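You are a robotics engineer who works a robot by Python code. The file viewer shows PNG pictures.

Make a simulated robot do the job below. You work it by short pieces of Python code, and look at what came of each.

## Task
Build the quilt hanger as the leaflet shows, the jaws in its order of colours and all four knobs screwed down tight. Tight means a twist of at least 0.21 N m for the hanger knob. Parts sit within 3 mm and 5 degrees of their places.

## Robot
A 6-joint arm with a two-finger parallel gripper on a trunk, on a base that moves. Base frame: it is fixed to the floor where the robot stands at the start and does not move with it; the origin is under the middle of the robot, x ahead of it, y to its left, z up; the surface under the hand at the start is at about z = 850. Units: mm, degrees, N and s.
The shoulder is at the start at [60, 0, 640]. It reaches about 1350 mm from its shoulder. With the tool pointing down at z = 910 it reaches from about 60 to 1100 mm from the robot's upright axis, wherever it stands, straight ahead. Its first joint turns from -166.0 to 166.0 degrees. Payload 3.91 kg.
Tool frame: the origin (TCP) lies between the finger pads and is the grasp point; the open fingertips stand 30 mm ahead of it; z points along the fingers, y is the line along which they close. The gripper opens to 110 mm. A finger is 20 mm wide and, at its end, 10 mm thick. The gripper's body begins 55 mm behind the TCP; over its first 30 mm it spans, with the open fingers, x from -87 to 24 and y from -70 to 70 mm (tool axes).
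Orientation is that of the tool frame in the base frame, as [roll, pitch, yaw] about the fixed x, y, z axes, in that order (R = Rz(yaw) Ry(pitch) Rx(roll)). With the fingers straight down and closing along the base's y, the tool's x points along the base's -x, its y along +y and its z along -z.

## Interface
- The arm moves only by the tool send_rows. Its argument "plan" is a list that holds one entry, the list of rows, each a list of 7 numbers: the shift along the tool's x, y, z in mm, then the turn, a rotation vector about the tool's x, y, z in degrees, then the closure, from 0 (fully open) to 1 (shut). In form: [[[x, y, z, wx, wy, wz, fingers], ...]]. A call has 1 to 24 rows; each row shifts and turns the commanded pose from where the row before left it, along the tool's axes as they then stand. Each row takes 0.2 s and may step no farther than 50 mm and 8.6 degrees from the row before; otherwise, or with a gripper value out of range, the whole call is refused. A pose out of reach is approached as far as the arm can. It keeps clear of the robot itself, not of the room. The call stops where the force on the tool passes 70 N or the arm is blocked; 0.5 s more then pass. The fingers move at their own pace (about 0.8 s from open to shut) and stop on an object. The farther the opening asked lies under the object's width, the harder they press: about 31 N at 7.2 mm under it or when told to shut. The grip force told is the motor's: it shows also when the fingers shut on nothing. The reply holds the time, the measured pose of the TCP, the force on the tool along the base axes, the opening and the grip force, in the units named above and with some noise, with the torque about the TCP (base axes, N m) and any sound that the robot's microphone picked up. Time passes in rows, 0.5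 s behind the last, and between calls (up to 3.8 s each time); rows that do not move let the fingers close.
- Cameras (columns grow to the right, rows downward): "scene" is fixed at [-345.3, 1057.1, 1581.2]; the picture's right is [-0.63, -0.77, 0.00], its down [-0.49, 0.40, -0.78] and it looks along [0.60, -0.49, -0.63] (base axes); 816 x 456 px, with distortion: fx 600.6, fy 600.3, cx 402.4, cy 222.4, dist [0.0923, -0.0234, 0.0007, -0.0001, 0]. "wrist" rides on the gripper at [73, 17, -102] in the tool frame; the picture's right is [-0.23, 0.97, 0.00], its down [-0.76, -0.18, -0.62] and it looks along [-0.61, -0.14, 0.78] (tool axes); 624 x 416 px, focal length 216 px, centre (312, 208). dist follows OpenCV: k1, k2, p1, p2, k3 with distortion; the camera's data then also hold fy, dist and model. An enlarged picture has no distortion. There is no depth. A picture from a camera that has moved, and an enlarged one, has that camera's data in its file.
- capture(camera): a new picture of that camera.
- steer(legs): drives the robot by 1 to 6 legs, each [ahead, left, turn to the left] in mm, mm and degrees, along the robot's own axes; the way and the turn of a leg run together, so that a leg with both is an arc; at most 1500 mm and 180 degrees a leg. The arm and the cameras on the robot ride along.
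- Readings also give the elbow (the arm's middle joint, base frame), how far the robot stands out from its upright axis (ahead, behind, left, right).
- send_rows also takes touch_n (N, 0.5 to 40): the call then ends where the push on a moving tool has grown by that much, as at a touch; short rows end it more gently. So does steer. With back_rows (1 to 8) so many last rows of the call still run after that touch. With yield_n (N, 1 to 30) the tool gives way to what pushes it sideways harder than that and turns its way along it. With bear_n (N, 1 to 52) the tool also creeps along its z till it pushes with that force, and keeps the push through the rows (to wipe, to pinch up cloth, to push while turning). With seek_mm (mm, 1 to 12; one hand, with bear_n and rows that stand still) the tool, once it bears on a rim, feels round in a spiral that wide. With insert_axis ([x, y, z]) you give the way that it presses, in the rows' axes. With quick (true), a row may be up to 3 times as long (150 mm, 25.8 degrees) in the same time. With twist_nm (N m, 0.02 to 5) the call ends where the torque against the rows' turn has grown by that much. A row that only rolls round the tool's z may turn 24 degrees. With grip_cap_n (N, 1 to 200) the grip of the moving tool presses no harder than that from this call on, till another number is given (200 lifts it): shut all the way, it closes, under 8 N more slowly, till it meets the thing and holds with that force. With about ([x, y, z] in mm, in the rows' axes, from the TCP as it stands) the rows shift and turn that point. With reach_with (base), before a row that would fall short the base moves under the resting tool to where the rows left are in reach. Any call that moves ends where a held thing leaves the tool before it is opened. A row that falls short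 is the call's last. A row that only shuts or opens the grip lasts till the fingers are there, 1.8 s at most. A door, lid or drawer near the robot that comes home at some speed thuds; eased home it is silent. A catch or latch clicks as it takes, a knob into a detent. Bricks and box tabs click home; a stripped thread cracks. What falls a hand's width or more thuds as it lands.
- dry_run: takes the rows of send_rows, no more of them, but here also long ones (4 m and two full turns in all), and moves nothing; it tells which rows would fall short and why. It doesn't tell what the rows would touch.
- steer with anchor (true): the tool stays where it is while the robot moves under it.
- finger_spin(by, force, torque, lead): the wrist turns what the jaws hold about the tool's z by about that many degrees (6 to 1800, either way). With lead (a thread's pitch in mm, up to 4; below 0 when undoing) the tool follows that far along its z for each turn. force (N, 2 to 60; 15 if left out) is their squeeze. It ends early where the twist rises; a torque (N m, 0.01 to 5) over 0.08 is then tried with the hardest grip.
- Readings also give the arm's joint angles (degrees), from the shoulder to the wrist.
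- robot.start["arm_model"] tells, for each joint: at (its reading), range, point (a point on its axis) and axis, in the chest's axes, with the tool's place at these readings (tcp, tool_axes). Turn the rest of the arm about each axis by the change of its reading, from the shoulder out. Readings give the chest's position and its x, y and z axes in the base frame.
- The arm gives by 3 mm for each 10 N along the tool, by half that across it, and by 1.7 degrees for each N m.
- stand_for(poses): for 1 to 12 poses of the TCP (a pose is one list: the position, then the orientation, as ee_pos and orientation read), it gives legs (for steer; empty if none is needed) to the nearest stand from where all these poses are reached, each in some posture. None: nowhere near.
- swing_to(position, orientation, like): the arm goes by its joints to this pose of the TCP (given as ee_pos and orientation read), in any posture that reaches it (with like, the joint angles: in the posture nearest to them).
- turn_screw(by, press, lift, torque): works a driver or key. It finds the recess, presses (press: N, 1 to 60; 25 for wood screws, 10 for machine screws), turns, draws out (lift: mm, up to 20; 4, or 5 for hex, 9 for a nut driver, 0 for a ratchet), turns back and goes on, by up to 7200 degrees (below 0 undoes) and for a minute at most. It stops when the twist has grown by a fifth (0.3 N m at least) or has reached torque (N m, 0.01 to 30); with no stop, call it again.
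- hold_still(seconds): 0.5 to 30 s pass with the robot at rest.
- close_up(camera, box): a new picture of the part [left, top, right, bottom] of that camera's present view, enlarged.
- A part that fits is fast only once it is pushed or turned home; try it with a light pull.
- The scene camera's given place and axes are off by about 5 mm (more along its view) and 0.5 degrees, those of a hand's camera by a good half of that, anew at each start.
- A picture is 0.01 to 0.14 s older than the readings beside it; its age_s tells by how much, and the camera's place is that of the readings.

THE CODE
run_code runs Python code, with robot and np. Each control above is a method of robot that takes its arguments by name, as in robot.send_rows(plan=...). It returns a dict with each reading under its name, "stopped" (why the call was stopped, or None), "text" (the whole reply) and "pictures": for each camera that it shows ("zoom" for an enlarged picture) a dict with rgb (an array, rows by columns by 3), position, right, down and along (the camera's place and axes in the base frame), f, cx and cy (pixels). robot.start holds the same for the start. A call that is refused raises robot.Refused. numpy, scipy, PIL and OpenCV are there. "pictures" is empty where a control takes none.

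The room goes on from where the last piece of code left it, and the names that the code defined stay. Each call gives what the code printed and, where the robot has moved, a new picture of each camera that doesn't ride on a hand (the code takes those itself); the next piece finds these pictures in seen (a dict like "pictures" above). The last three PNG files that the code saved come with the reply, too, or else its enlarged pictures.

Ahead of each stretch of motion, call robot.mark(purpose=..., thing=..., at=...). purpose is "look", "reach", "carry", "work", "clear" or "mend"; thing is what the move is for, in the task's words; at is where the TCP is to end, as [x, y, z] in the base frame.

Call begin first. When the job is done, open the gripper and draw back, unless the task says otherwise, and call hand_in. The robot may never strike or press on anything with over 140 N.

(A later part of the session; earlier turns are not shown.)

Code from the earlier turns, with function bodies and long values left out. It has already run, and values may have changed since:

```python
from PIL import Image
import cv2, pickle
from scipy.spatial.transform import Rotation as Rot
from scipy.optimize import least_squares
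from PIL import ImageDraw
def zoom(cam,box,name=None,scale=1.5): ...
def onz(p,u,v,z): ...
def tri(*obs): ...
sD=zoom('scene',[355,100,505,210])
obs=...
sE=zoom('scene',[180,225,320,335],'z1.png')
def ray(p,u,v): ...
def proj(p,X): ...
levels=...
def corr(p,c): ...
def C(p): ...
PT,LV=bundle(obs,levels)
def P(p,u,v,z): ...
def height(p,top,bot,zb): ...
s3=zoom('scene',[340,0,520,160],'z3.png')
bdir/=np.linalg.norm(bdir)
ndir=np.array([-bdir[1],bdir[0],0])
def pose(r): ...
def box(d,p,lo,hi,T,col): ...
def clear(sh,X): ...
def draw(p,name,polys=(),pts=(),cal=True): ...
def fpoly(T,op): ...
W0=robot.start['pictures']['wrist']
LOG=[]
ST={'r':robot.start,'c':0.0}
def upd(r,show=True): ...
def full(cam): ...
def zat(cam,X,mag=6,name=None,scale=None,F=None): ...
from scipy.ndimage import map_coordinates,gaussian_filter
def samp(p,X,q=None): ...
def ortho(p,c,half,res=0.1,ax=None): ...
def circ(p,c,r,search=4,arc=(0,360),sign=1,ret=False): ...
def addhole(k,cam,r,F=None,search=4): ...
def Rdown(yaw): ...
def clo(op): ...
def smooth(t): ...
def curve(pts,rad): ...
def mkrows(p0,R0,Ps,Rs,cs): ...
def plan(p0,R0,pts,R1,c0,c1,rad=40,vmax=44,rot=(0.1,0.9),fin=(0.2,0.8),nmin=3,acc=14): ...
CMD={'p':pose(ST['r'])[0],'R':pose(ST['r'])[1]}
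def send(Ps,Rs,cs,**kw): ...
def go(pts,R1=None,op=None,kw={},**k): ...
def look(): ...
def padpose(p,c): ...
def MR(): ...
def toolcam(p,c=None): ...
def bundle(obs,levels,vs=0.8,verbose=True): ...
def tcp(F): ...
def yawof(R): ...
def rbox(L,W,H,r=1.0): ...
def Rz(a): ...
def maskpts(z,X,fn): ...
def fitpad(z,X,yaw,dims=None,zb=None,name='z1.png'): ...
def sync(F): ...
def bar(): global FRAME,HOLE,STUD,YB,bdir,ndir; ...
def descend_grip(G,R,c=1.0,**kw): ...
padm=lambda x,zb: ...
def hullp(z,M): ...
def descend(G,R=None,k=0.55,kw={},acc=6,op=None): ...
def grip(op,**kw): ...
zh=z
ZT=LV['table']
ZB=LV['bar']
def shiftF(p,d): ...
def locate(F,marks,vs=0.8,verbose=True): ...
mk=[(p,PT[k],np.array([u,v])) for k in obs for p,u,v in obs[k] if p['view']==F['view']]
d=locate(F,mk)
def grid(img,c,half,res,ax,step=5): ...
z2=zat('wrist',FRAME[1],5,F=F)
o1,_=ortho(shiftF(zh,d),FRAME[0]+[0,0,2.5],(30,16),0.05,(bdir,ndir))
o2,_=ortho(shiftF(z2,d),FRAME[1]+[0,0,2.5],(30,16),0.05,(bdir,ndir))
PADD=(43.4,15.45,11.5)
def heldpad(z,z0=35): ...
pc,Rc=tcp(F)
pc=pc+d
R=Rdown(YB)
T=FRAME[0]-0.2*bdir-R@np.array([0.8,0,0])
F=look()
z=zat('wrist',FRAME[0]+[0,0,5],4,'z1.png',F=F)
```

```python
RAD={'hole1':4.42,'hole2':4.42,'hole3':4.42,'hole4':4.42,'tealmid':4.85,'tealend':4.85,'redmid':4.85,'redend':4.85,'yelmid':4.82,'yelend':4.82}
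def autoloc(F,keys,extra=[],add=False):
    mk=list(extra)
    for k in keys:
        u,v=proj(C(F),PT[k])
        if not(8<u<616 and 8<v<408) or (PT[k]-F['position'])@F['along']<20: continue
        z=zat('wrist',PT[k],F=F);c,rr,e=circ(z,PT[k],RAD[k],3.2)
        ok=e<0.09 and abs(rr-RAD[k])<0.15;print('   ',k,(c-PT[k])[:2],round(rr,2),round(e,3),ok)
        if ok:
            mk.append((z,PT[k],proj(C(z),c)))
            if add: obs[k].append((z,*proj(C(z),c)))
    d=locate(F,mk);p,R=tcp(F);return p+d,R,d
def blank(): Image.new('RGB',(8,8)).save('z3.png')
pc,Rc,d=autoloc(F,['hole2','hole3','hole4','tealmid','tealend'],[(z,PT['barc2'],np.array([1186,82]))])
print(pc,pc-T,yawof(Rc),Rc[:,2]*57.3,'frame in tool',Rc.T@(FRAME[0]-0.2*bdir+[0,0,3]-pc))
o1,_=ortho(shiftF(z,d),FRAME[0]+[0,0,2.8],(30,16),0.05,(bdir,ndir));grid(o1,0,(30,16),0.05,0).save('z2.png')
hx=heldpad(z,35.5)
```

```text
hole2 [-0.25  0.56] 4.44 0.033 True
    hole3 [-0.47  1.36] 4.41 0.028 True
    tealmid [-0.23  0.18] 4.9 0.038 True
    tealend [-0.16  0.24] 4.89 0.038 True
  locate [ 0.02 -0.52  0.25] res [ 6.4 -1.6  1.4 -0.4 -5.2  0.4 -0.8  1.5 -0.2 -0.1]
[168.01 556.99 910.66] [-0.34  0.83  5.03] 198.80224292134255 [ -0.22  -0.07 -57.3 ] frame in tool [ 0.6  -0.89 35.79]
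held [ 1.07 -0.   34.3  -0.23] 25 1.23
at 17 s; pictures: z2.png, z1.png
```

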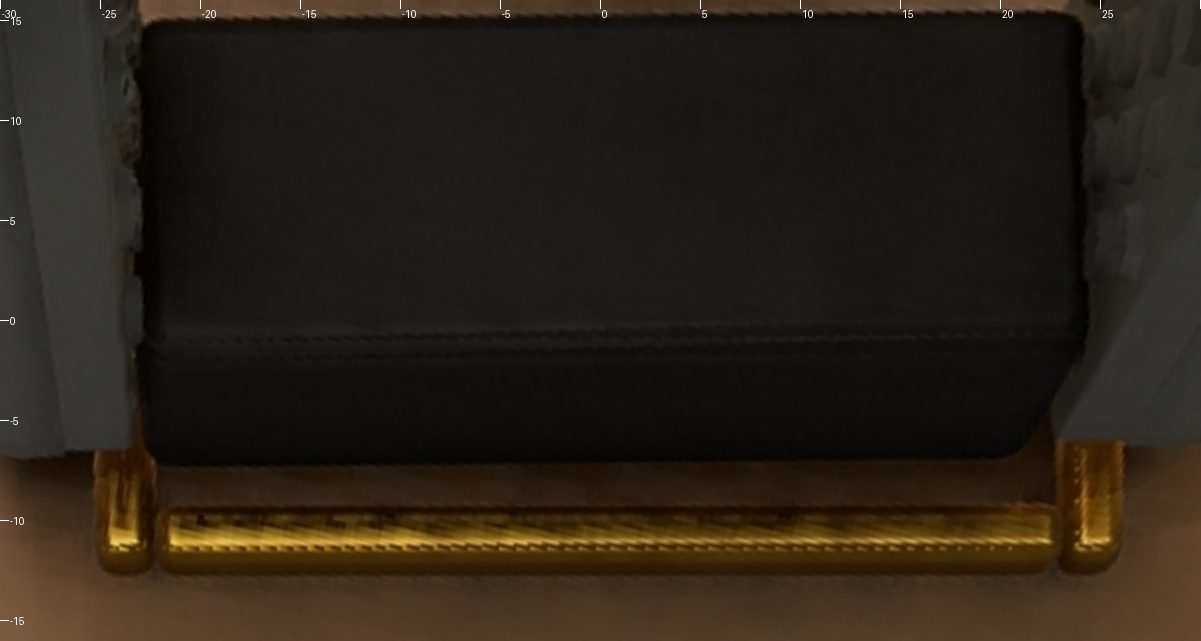

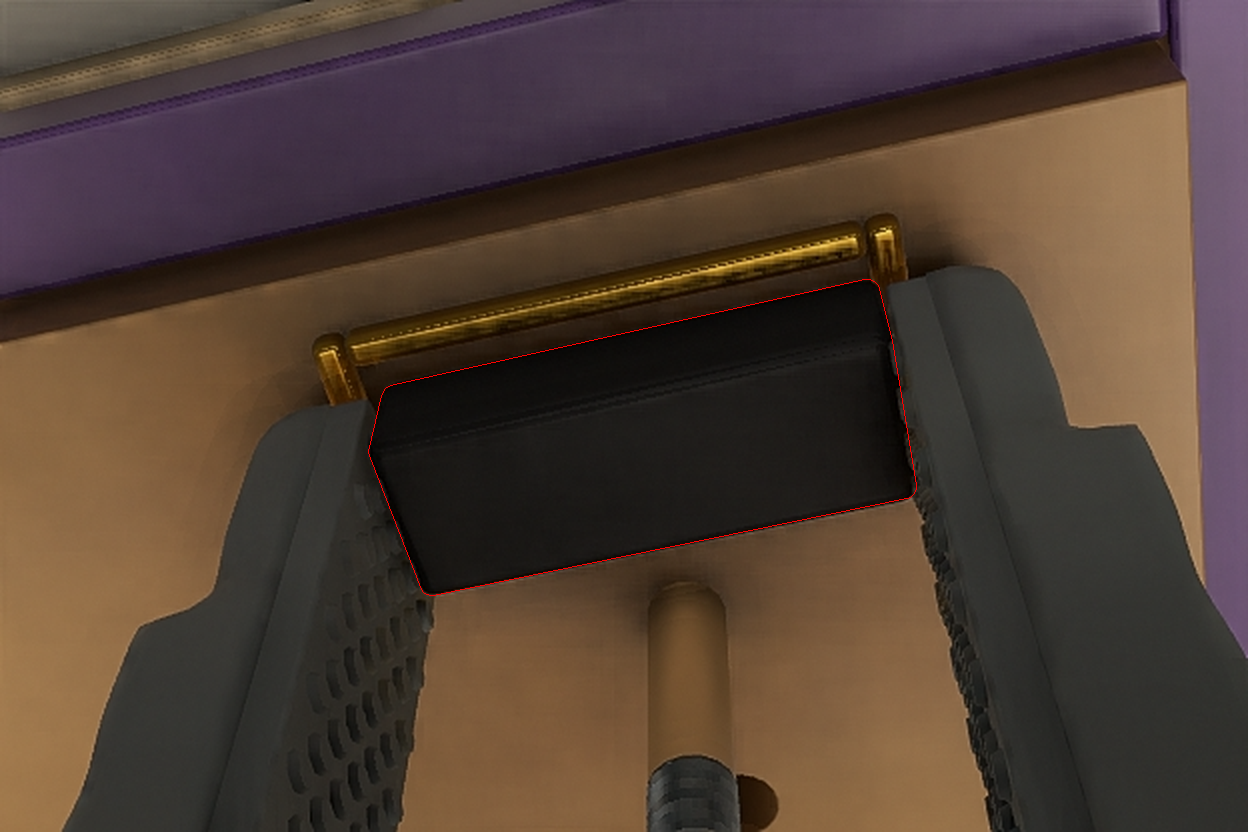

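```python
CMD['p'],CMD['R']=pc,Rc
R=Rz(-0.4)@Rc
A=pc+1.2*bdir-0.7*ndir+[0,0,0.5]
robot.mark(purpose='carry',thing='pad',at=list(map(float,A-[0,0,4])))
r=send([A,A-[0,0,0.5],A-[0,0,2.5],A-[0,0,4],A-[0,0,5.2]],[R]*5,[ST['c']]*5,touch_n=3)
F=look();print(tcp(F)[0]-CMD['p'],tcp(F)[0][2]-ZB)
z=zat('wrist',FRAME[0]+[0,0,5],4,'z1.png',F=F)
zs=zat('scene',FRAME[0]+[0,0,5],10,'z2.png')
```

```text
t 19.0 pos [167.0, 556.0, 907.5] ori [179.9, 0.2, -161.8] F [0.6, -0.1, 0.8] T [-0.01, 0.03, 0.01] op 42.7 gf 21.2 stop: stopped in row 5: the force on the tool changed by as much as was asked; the commanded pose now lies on the row's line, as far along as the tool got
  rows 5 meas-cmd [-0.72  0.37  1.54] [ 0.23 -0.38 -0.2 ]
   ["joints allow a turn about the tool's z of: [140.0, -200.0]", "stopped in row 5: the force on the tool changed by as much as was asked; the commanded pose now lies on the row's line, as far along as the tool got"]
  mount [  73.01   16.51 -102.93] [-0.23  0.05 -0.  ]
[-0.71  0.01  2.08] 36.21290202960279
at 19 s; pictures: scene, z1.png, z2.png
```

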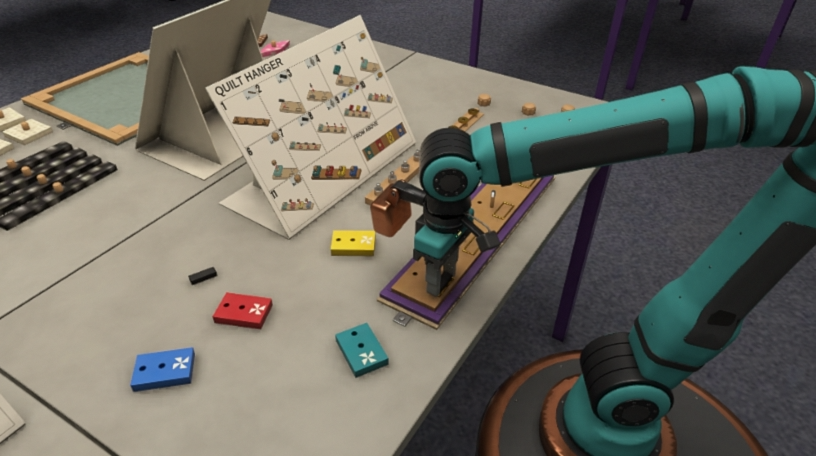

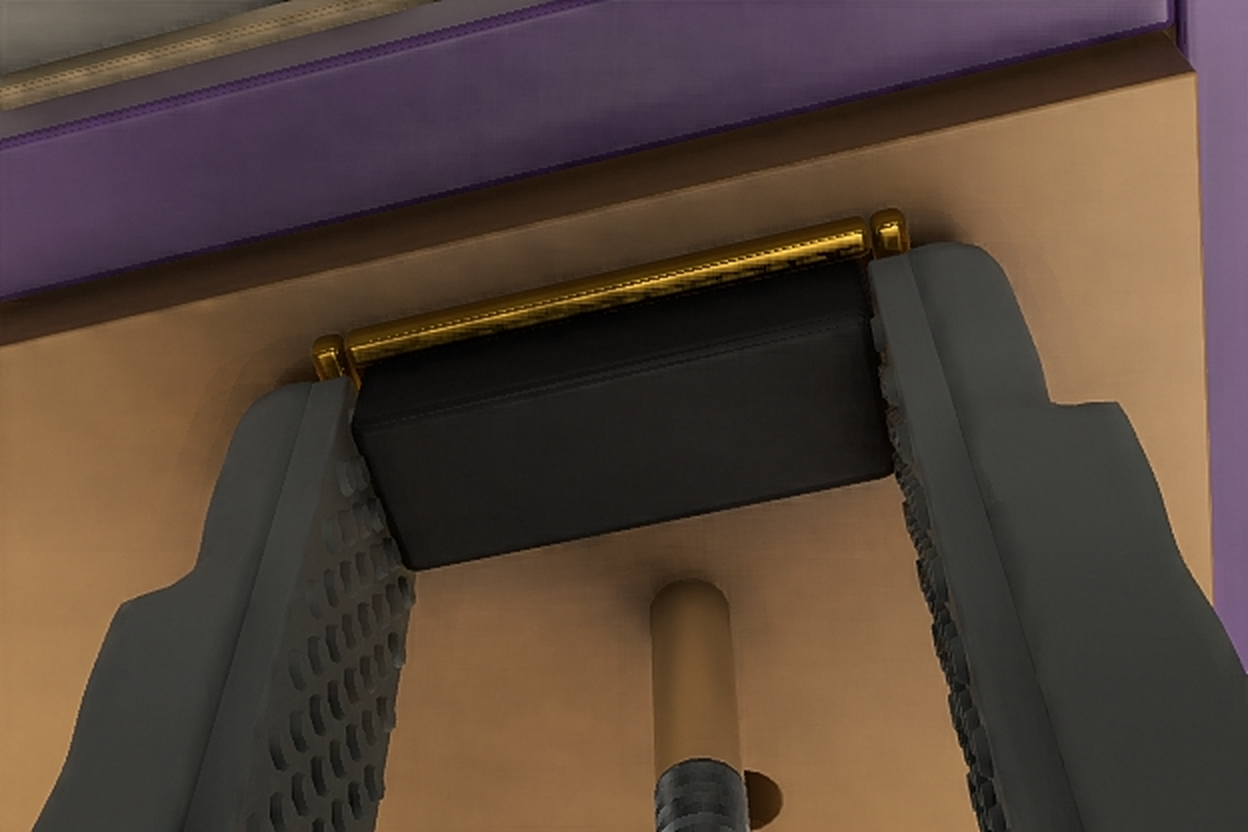

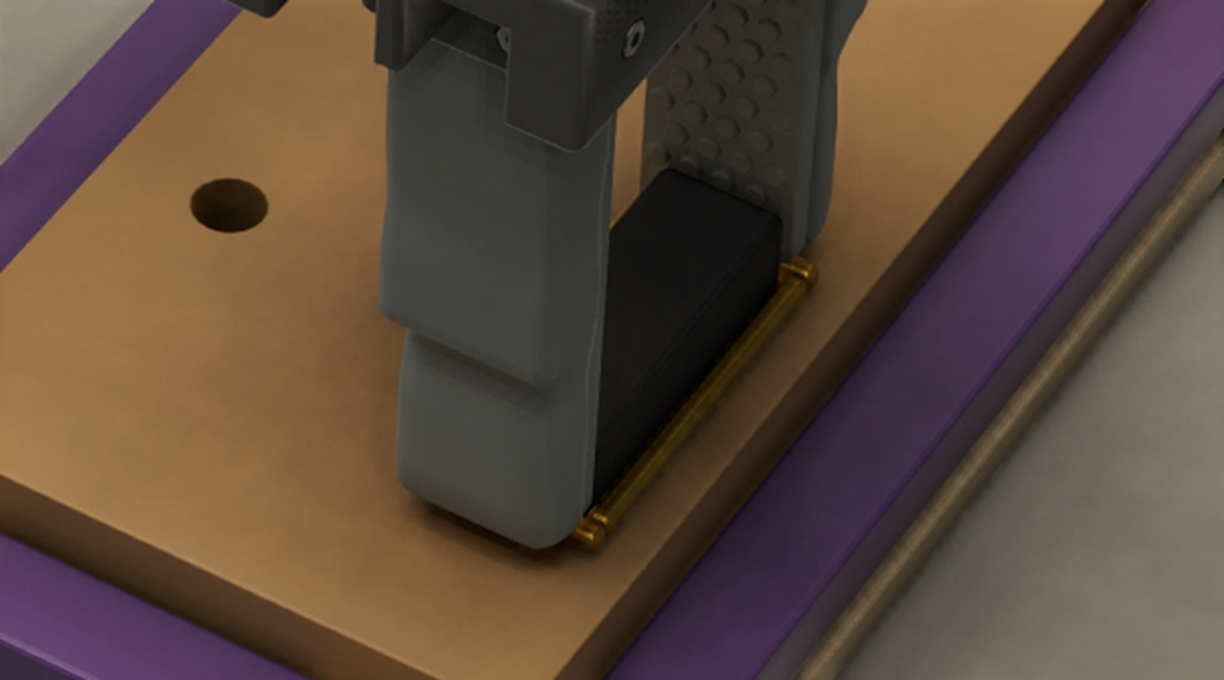

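```python
def go(pts,R1=None,op=None,kw={},settle=1,pre=None,**k):
    R1=CMD['R'] if R1 is None else R1
    Ps,Rs,cs=plan(CMD['p'],CMD['R'],pts,R1,ST['c'],ST['c'] if op is None else clo(op),**k)
    Ps=list(Ps)+[Ps[-1]]*settle;Rs=list(Rs)+[Rs[-1]]*settle;cs=list(cs)+[cs[-1]]*settle
    return send(Ps,Rs,cs,**kw)
def meas(F):
    p,R=tcp(F);p2,R2=pose(ST['r']);return 0.65*p+0.35*p2,R
CMD['p'],CMD['R']=meas(F)
robot.mark(purpose='clear',thing='pad',at=[float(CMD['p'][0]),float(CMD['p'][1]),960])
r=grip(53)
PINS=[PT['pin1']+(PT['pin4']-PT['pin1'])*i/3 for i in range(4)];print(PINS,PT['rackc'])
X=PINS[0];H=np.r_[X[:2],926]
robot.mark(purpose='reach',thing='pin',at=[float(X[0]),float(X[1]),897])
r=go([np.r_[CMD['p'][:2],978],np.r_[X[:2],978],H],Rdown(YB),op=36,rad=[(45,45),(70,35)],fin=(0.3,0.7))
F=look();print(tcp(F)[0]-CMD['p'])
z=zat('wrist',X-[0,0,10],5,'z1.png',F=F)
zs=zat('scene',FRAME[0]+[0,0,5],10,'z2.png')
Image.fromarray(F['rgb']).resize((1248,832),Image.LANCZOS).save('z3.png')
```

```text
t 19.5 pos [167.8, 557.0, 908.2] ori [179.9, 0.1, -161.8] F [-0.7, -0.4, 0.0] T [-0.01, -0.02, 0.01] op 53.0 gf 0.1 stop: None
  rows 1 meas-cmd [0.79 1.23 0.35] [-0.07  0.02 -0.03]
   ['mean force: [0.07, 0.07, -0.02]', "joints allow a turn about the tool's z of: [140.0, -200.0]"]
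[array([447.89, 473.71, 887.38]), array([463.59, 426.13, 887.38]), array([479.29, 378.55, 887.39]), array([494.99, 330.97, 887.39])] [422.76 492.85 864.7 ]
t 22.5 pos [448.9, 475.4, 924.7] ori [179.9, 0.0, -161.9] F [-0.5, -0.3, 2.1] T [0.08, -0.22, 0.0] op 36.2 gf 0.3 stop: None
  rows 13 meas-cmd [ 1.01  1.69 -1.3 ] [ 0.1   0.03 -0.14]
   ["joints allow a turn about the tool's z of: [170.0, -170.0]"]
  mount [  73.34   17.52 -103.77] [-0.14  0.16  0.03]
[ 0.3   1.94 -0.01]
at 23 s; pictures: scene, z1.png, z2.png, z3.png
```

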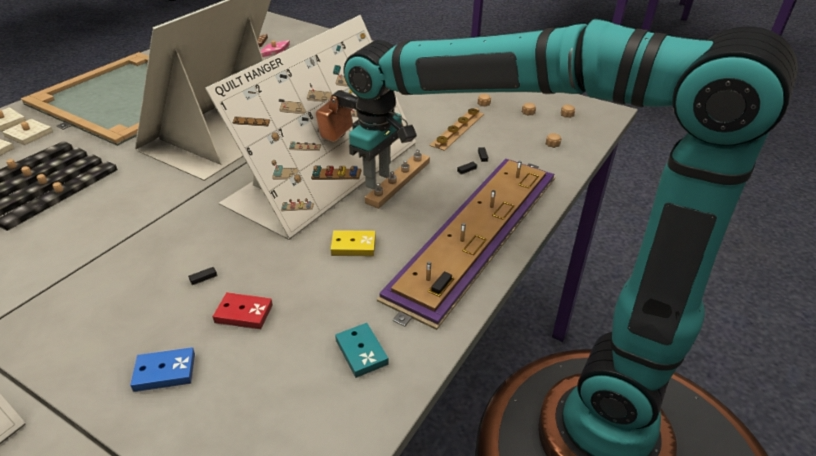

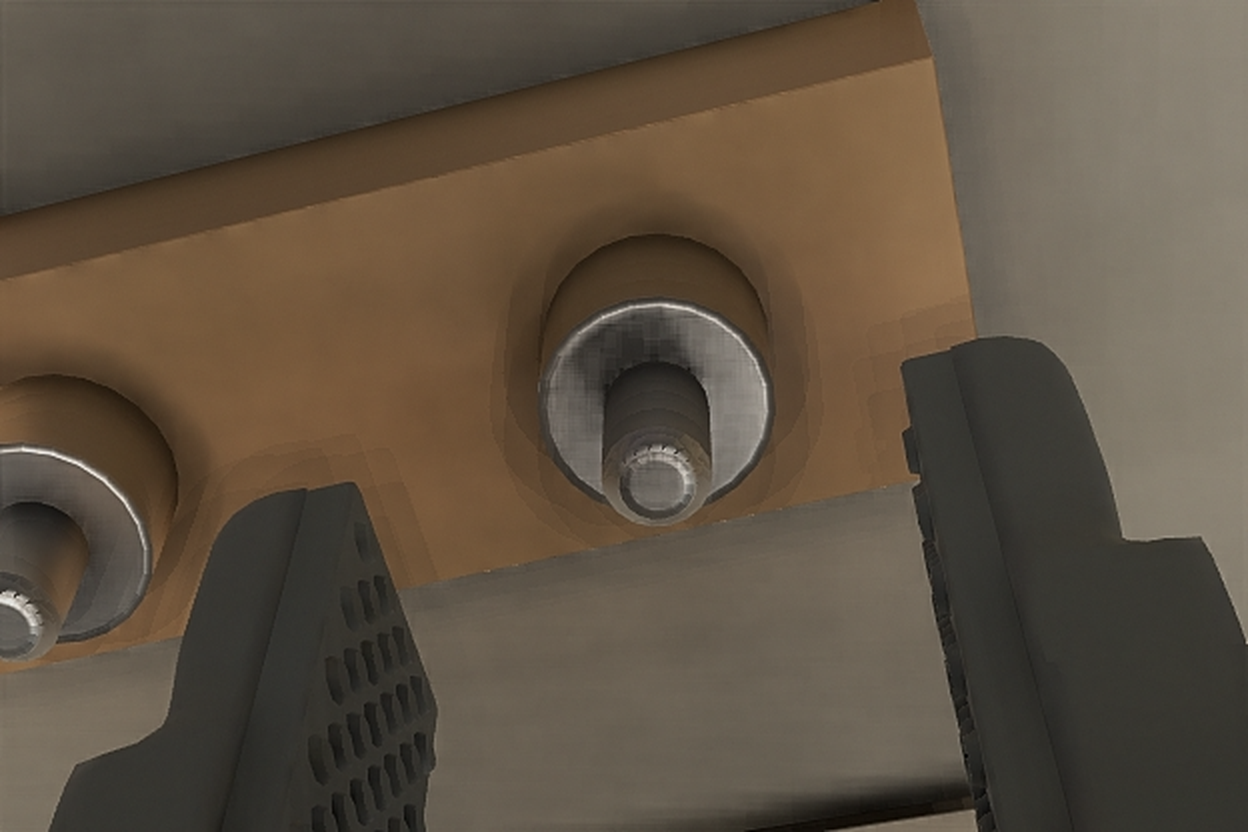

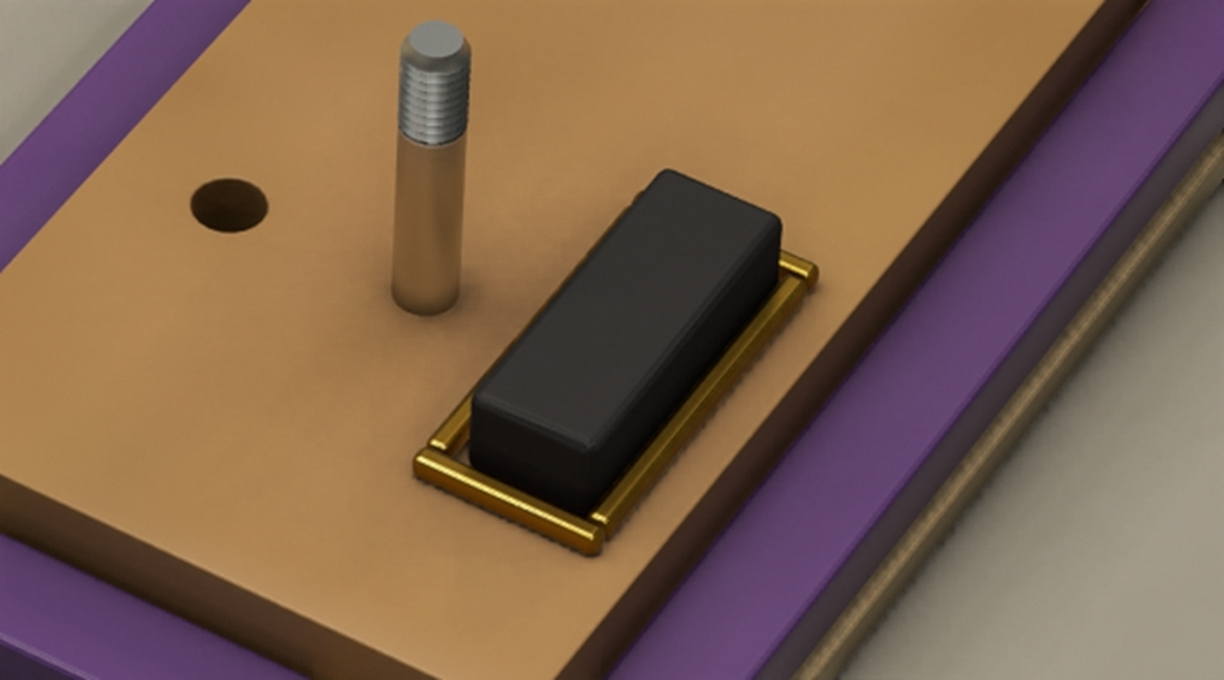

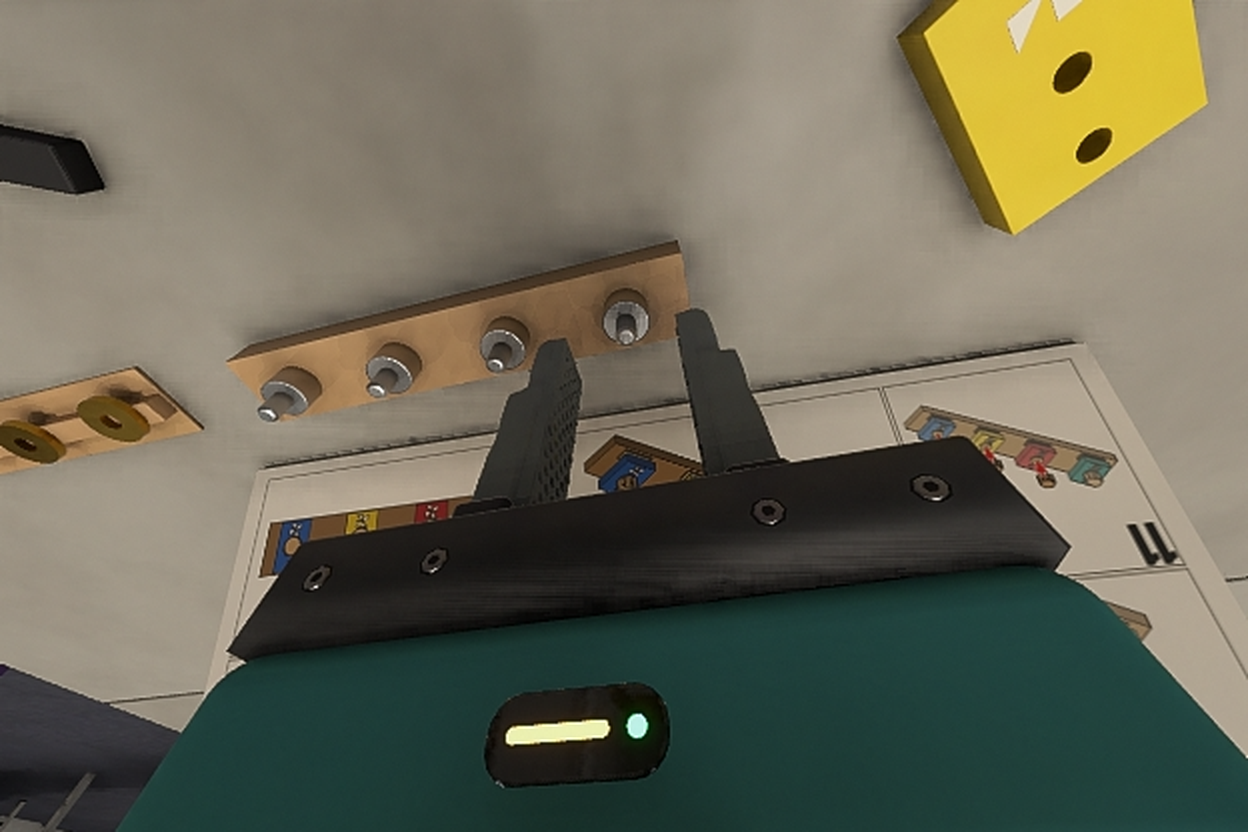

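```python
zp=z
pc,Rc=tcp(F)
zs=zat('scene',pc+[70,20,70],4.5)
BL=P(sE,840,90,ZT+2);BR=P(sD,522,266,ZT+2);e=(BR-BL)/np.linalg.norm(BR-BL);m=np.array([-e[1],e[0],0]);up=m*147+[0,0,262.3]
LN=np.cross(e,up);LN/=np.linalg.norm(LN);LN*=np.sign(LN[2]);print(LN)
for t in [(-87,0,-55),(-87,0,-62),(-110,0,-115),(-120,0,-115)]: print(t,(pc+Rc@t-BL)@LN)
draw(zs,'z1.png',[([BL,BR,BR+up,BL+up,BL],'red')])
zw=zoom('scene',[195,10,425,240],'z2.png',1)
a=robot.start['pictures']['scene']['rgb'];b=full('scene')['rgb']
Image.fromarray(np.clip(np.abs(a.astype(int)-b)*3,0,255).astype(np.uint8)).resize((1224,684)).save('z3.png')
```

```text
[-0.84 -0.23  0.49]
(-87, 0, -55) 39.891193606331285
(-87, 0, -62) 43.297664510168154
(-110, 0, -115) 49.01723711787146
(-120, 0, -115) 40.29015949989424
at 23 s; pictures: z1.png, z2.png, z3.png
```

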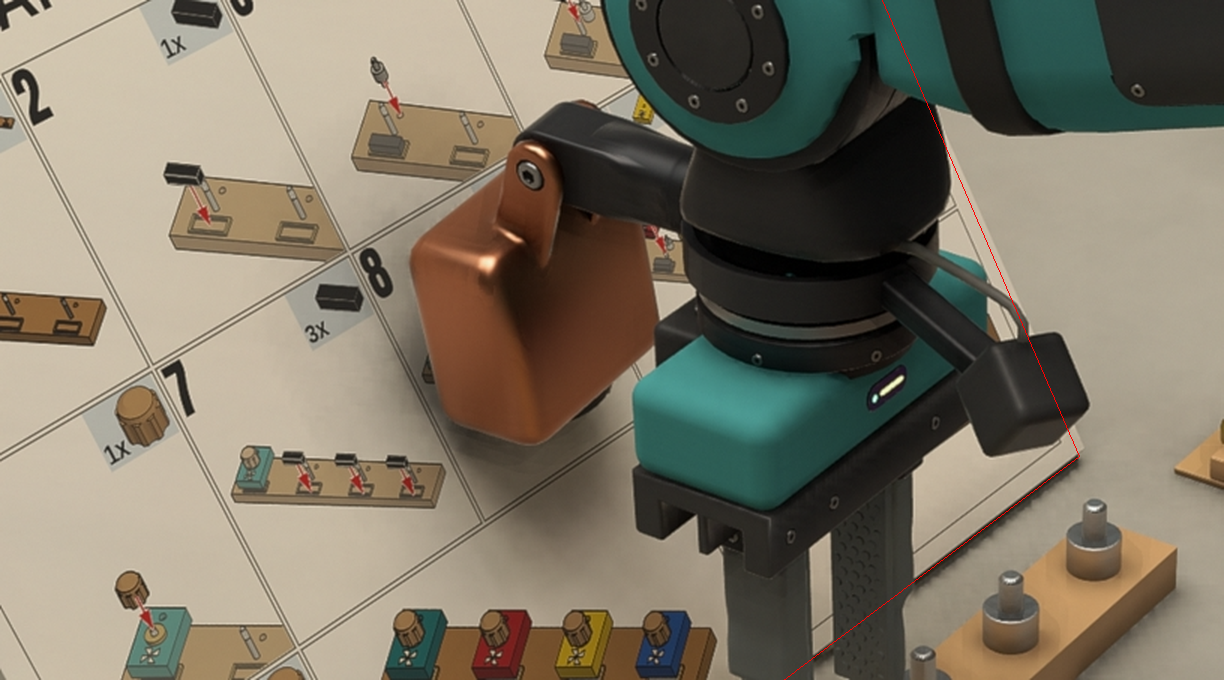

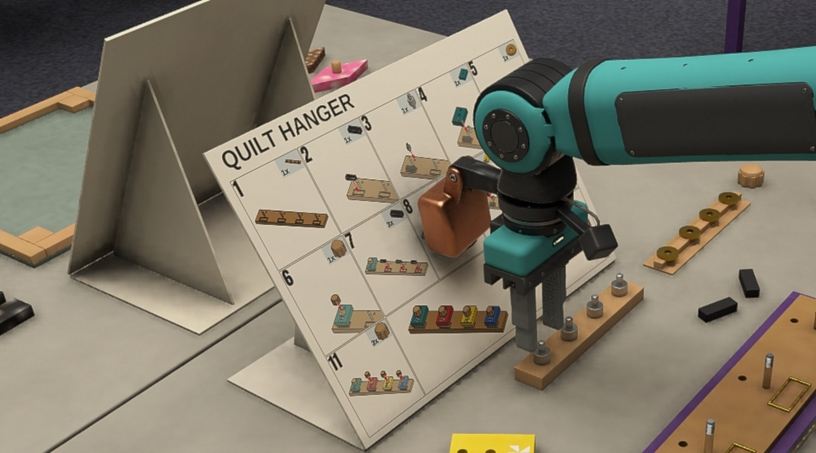

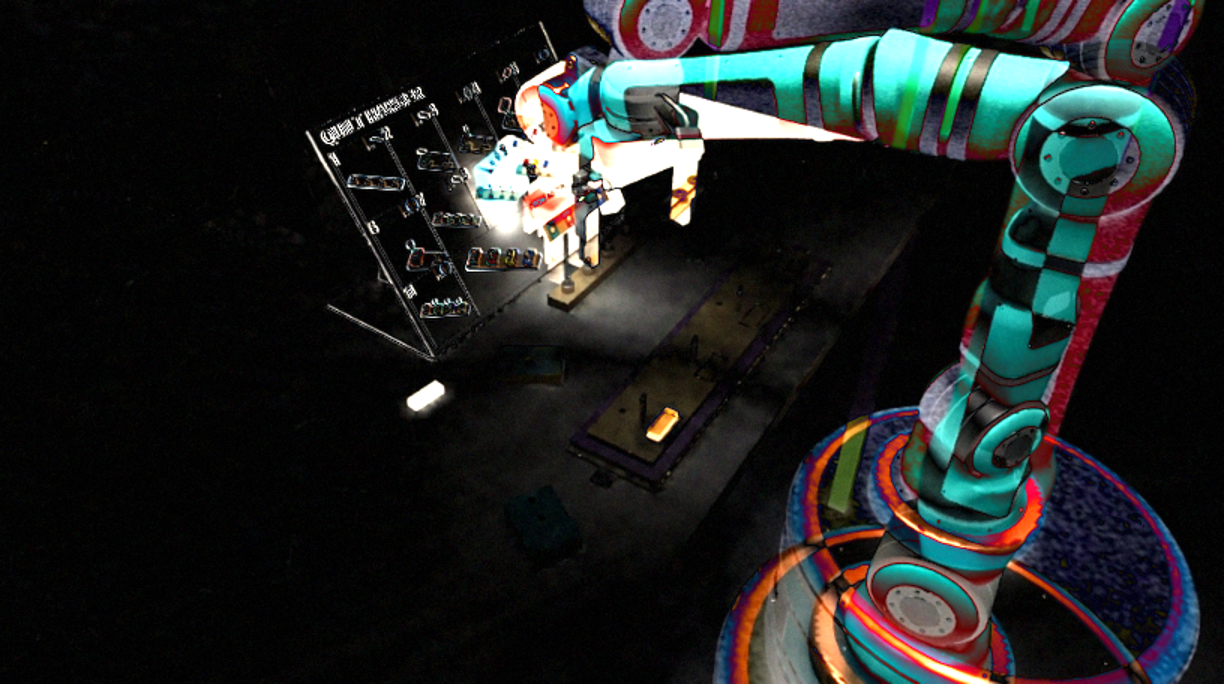

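```python
def intool(p,T):
    q=C(p);q=dict(q);q['position']=T[1].T@(q['position']-T[0])
    for k in('right','down','along'): q[k]=T[1].T@q[k]
    return q
T0=tcp(W0);q0=intool(s3,T0);q1=intool(zs,(pc,Rc))
for n,a,b in [('topleft',(308,243),(412,252)),('topnear',(360,255),(487,264)),('botleft',(326,377),(443,412)),('botnear',(387,415),(535,443)),('screw',(400,181),(530,175)),('camtop',(731,358),(1021,337))]:
    print(n,*tri((q0,*a),(q1,*b)))
Fw=dict(F);Fw['scale']=2
Fs=zoom('scene',[260,150,400,235],'z1.png');Ft=zoom('scene',[210,60,330,130],'z2.png')
print('leaflet corners',P(Fw,1086,344,ZT+3),P(Fw,262,468,ZT+3),BL,BR)
zl=zoom('wrist',[400,150,624,300],'z3.png',2)
```

```text
topleft [-115.4    31.98 -101.1 ] [0.68, 0.68]
topnear [ -91.17   28.11 -103.48] [0.04, 0.04]
botleft [-109.51   31.47  -52.06] [0.51, 0.51]
botnear [-80.08  26.71 -48.29] [0.09, 0.09]
screw [ -81.39   18.14 -129.67] [0.15, 0.15]
camtop [  81.76   21.66 -130.59] [0.45, 0.45]
leaflet corners [453.1  687.83 851.58] [565.76 277.99 851.58] [452.64 682.97 850.58] [565.46 277.14 850.58]
at 23 s; pictures: z1.png, z2.png, z3.png
```

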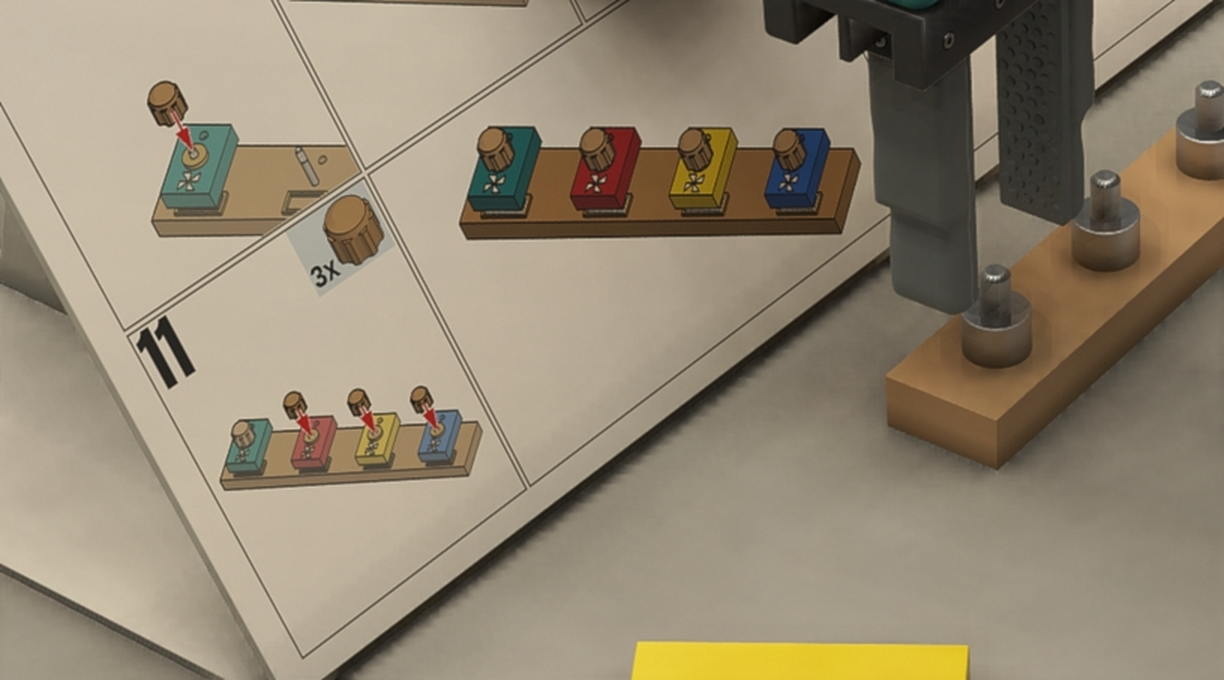

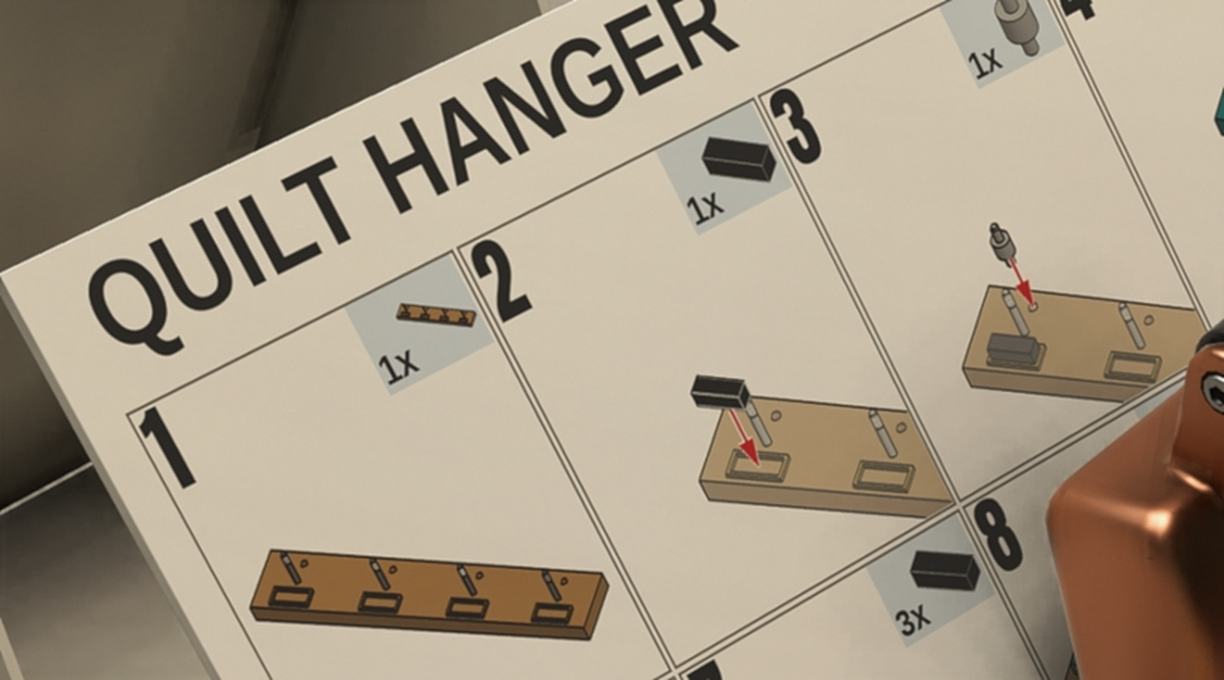

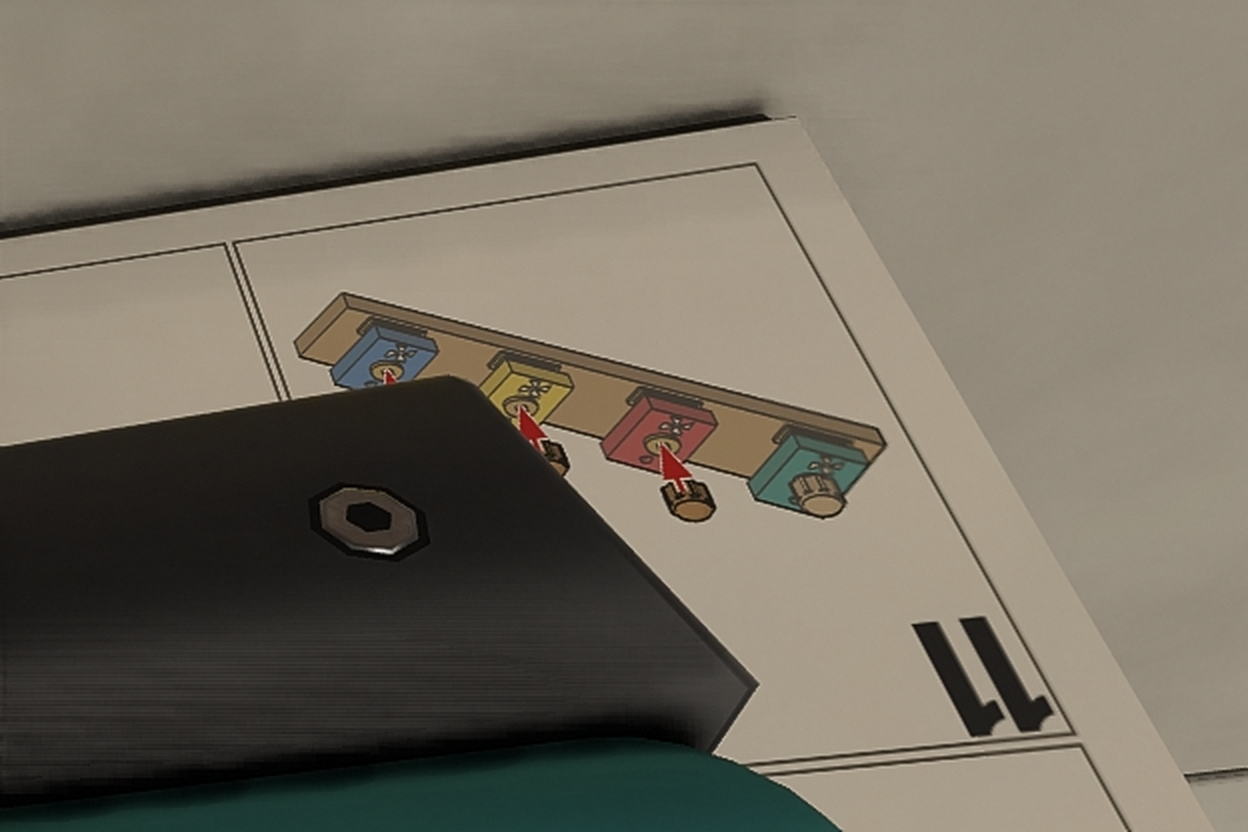

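```python
Q=[]
for a,b in [((303,658),(756,163)),((526,488),(233,243)),((128,337),(1072,735)),((233,433),(817,497)),((421,396),(388,400))][:3]:
    X_,e_=tri((C(Fs),*a),(C(zl),*b));Q.append(X_);print(X_,e_,(X_-BL)@LN)
n_=np.cross(Q[1]-Q[0],Q[2]-Q[0]);n_/=np.linalg.norm(n_);n_*=np.sign(n_[2]);print(n_)
for t in [(-110,32,-50),(-110,-32,-50),(-116,32,-103)]: print(t,(pc+Rc@t-Q[0])@n_)
zs=zat('scene',pc+[100,30,55],10,'z1.png')
for L_ in LOG: print(L_['t'],L_['contact_force'],L_['ft_torque'])
```

```text
[455.3  673.13 861.54] [0.6, 0.6] 5.418969578073937
[476.85 597.04 861.73] [0.47, 0.47] 5.182234762021774
[496.98 684.53 936.34] [0.62, 0.62] 4.295263271580875
[-0.83 -0.23  0.5 ]
(-110, 32, -50) 15.281773820089173
(-110, -32, -50) 12.955884324613145
(-116, 32, -103) 36.4748703018534
2.1 [-0.3, 0.0, 0.2] [0.04, 0.01, 0.03]
5.5 [0.2, -0.1, -0.7] [0.0, 0.02, 0.0]
7.4 [-1.0, -9.6, 25.3] [-0.28, 0.05, 0.03]
9.0 [0.0, 0.0, 0.2] [-0.01, 0.02, 0.01]
10.7 [-0.1, -0.7, 0.0] [0.01, -0.01, 0.02]
11.8 [0.2, 0.7, 2.0] [-0.03, 0.03, 0.0]
15.1 [-0.3, 0.0, -0.2] [0.01, -0.02, -0.01]
17.1 [0.4, -0.8, 1.0] [-0.03, 0.04, 0.0]
19.0 [0.6, -0.1, 0.8] [-0.01, 0.03, 0.01]
19.5 [-0.7, -0.4, 0.0] [-0.01, -0.02, 0.01]
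22.5 [-0.5, -0.3, 2.1] [0.08, -0.22, 0.0]
at 23 s; pictures: z1.png
```

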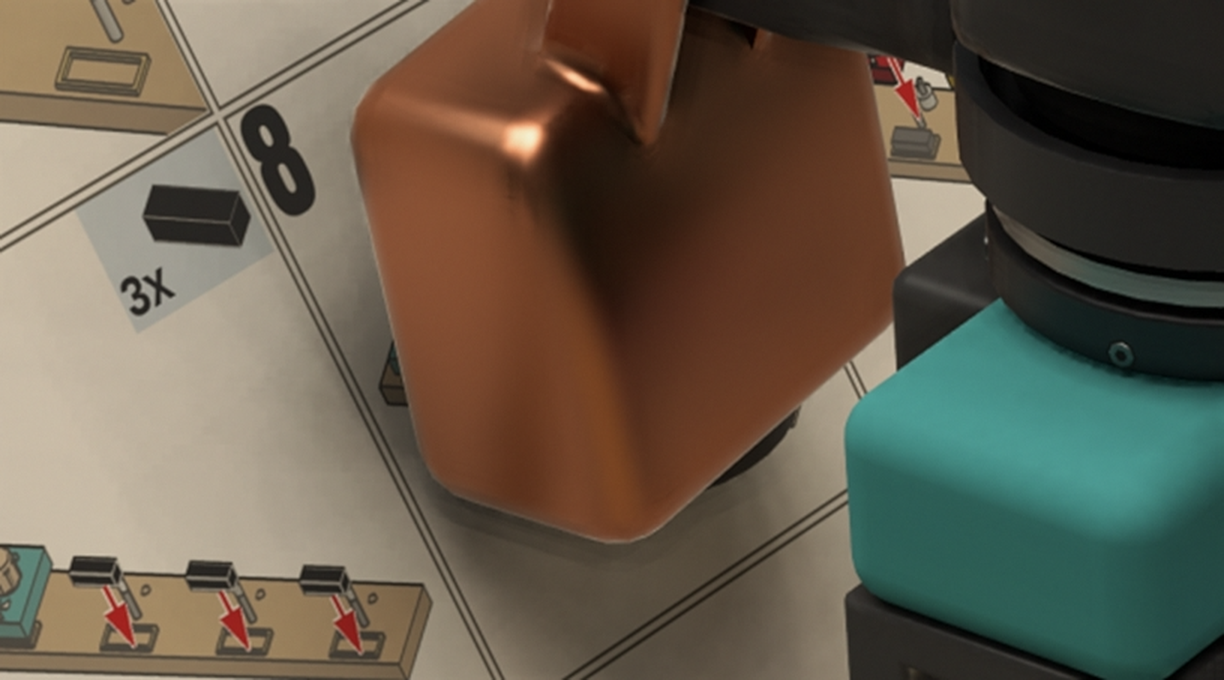

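```python
LQ,LNn=Q[0],n_
def leafgap(p,R):
    pts=[(-118,s*40,-42) for s in(1,-1)]+[(-120,s*40,-105) for s in(1,-1)]+[(a,s*70,-55) for s in(1,-1) for a in(-24,24)]+[(105,y,-105) for y in(0,45)]
    return min((p+R@np.array(t)-LQ)@LNn for t in pts)
print('now',leafgap(pc,Rc),'turned, at grasp',[leafgap(np.r_[X[:2],896],Rdown(YB+90)) for X in PINS])
CMD['p'],CMD['R']=meas(F)
X=PINS[0];p=CMD['p'];R0=CMD['R'];R1=Rdown(YB+90)
w=Rot.from_matrix(R0.T@R1).as_rotvec()
zz=[5,14,22,26,26,24,21,17,13,9,5,2,0,0,0]
uu=[0,0.02,0.09,0.18,0.27,0.36,0.45,0.54,0.63,0.72,0.81,0.9,0.97,1,1]
Ps=[np.r_[p[:2]+(X[:2]-p[:2])*u,926+a] for a,u in zip(zz,uu)];Rs=[R0@Rot.from_rotvec(w*u).as_matrix() for u in uu]
print([round(leafgap(a,b)) for a,b in zip(Ps,Rs)])
robot.mark(purpose='mend',thing='pin',at=[float(X[0]),float(X[1]),926])
r=send(Ps,Rs,[ST['c']]*len(Ps))
F=look();print(tcp(F)[0]-CMD['p'])
z=zat('wrist',X-[0,0,10],5,'z1.png',F=F)
Image.fromarray(F['rgb']).resize((1248,832),Image.LANCZOS).save('z3.png')
```

```text
now 1.7499721218980782 turned, at grasp [np.float64(36.27406856964215), np.float64(34.357065935136774), np.float64(32.440063300631394), np.float64(30.523060666126035)]
[4, 8, 9, 10, 12, 14, 18, 23, 30, 39, 49, 51, 52, 51, 51]
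t 25.9 pos [447.8, 472.0, 925.5] ori [179.8, -0.2, -71.7] F [-0.5, -0.5, 0.1] T [0.01, 0.0, 0.02] op 36.2 gf 0.1 stop: None
  rows 15 meas-cmd [-0.09 -1.71 -0.5 ] [-0.25  0.13  0.06]
   ["joints allow a turn about the tool's z of: [260.0, -80.0]"]
  mount [  72.05   14.8  -102.7 ] [-0.17  0.03  0.  ]
[ 1.67 -0.15 -0.13]
at 26 s; pictures: scene, z1.png, z3.png
```

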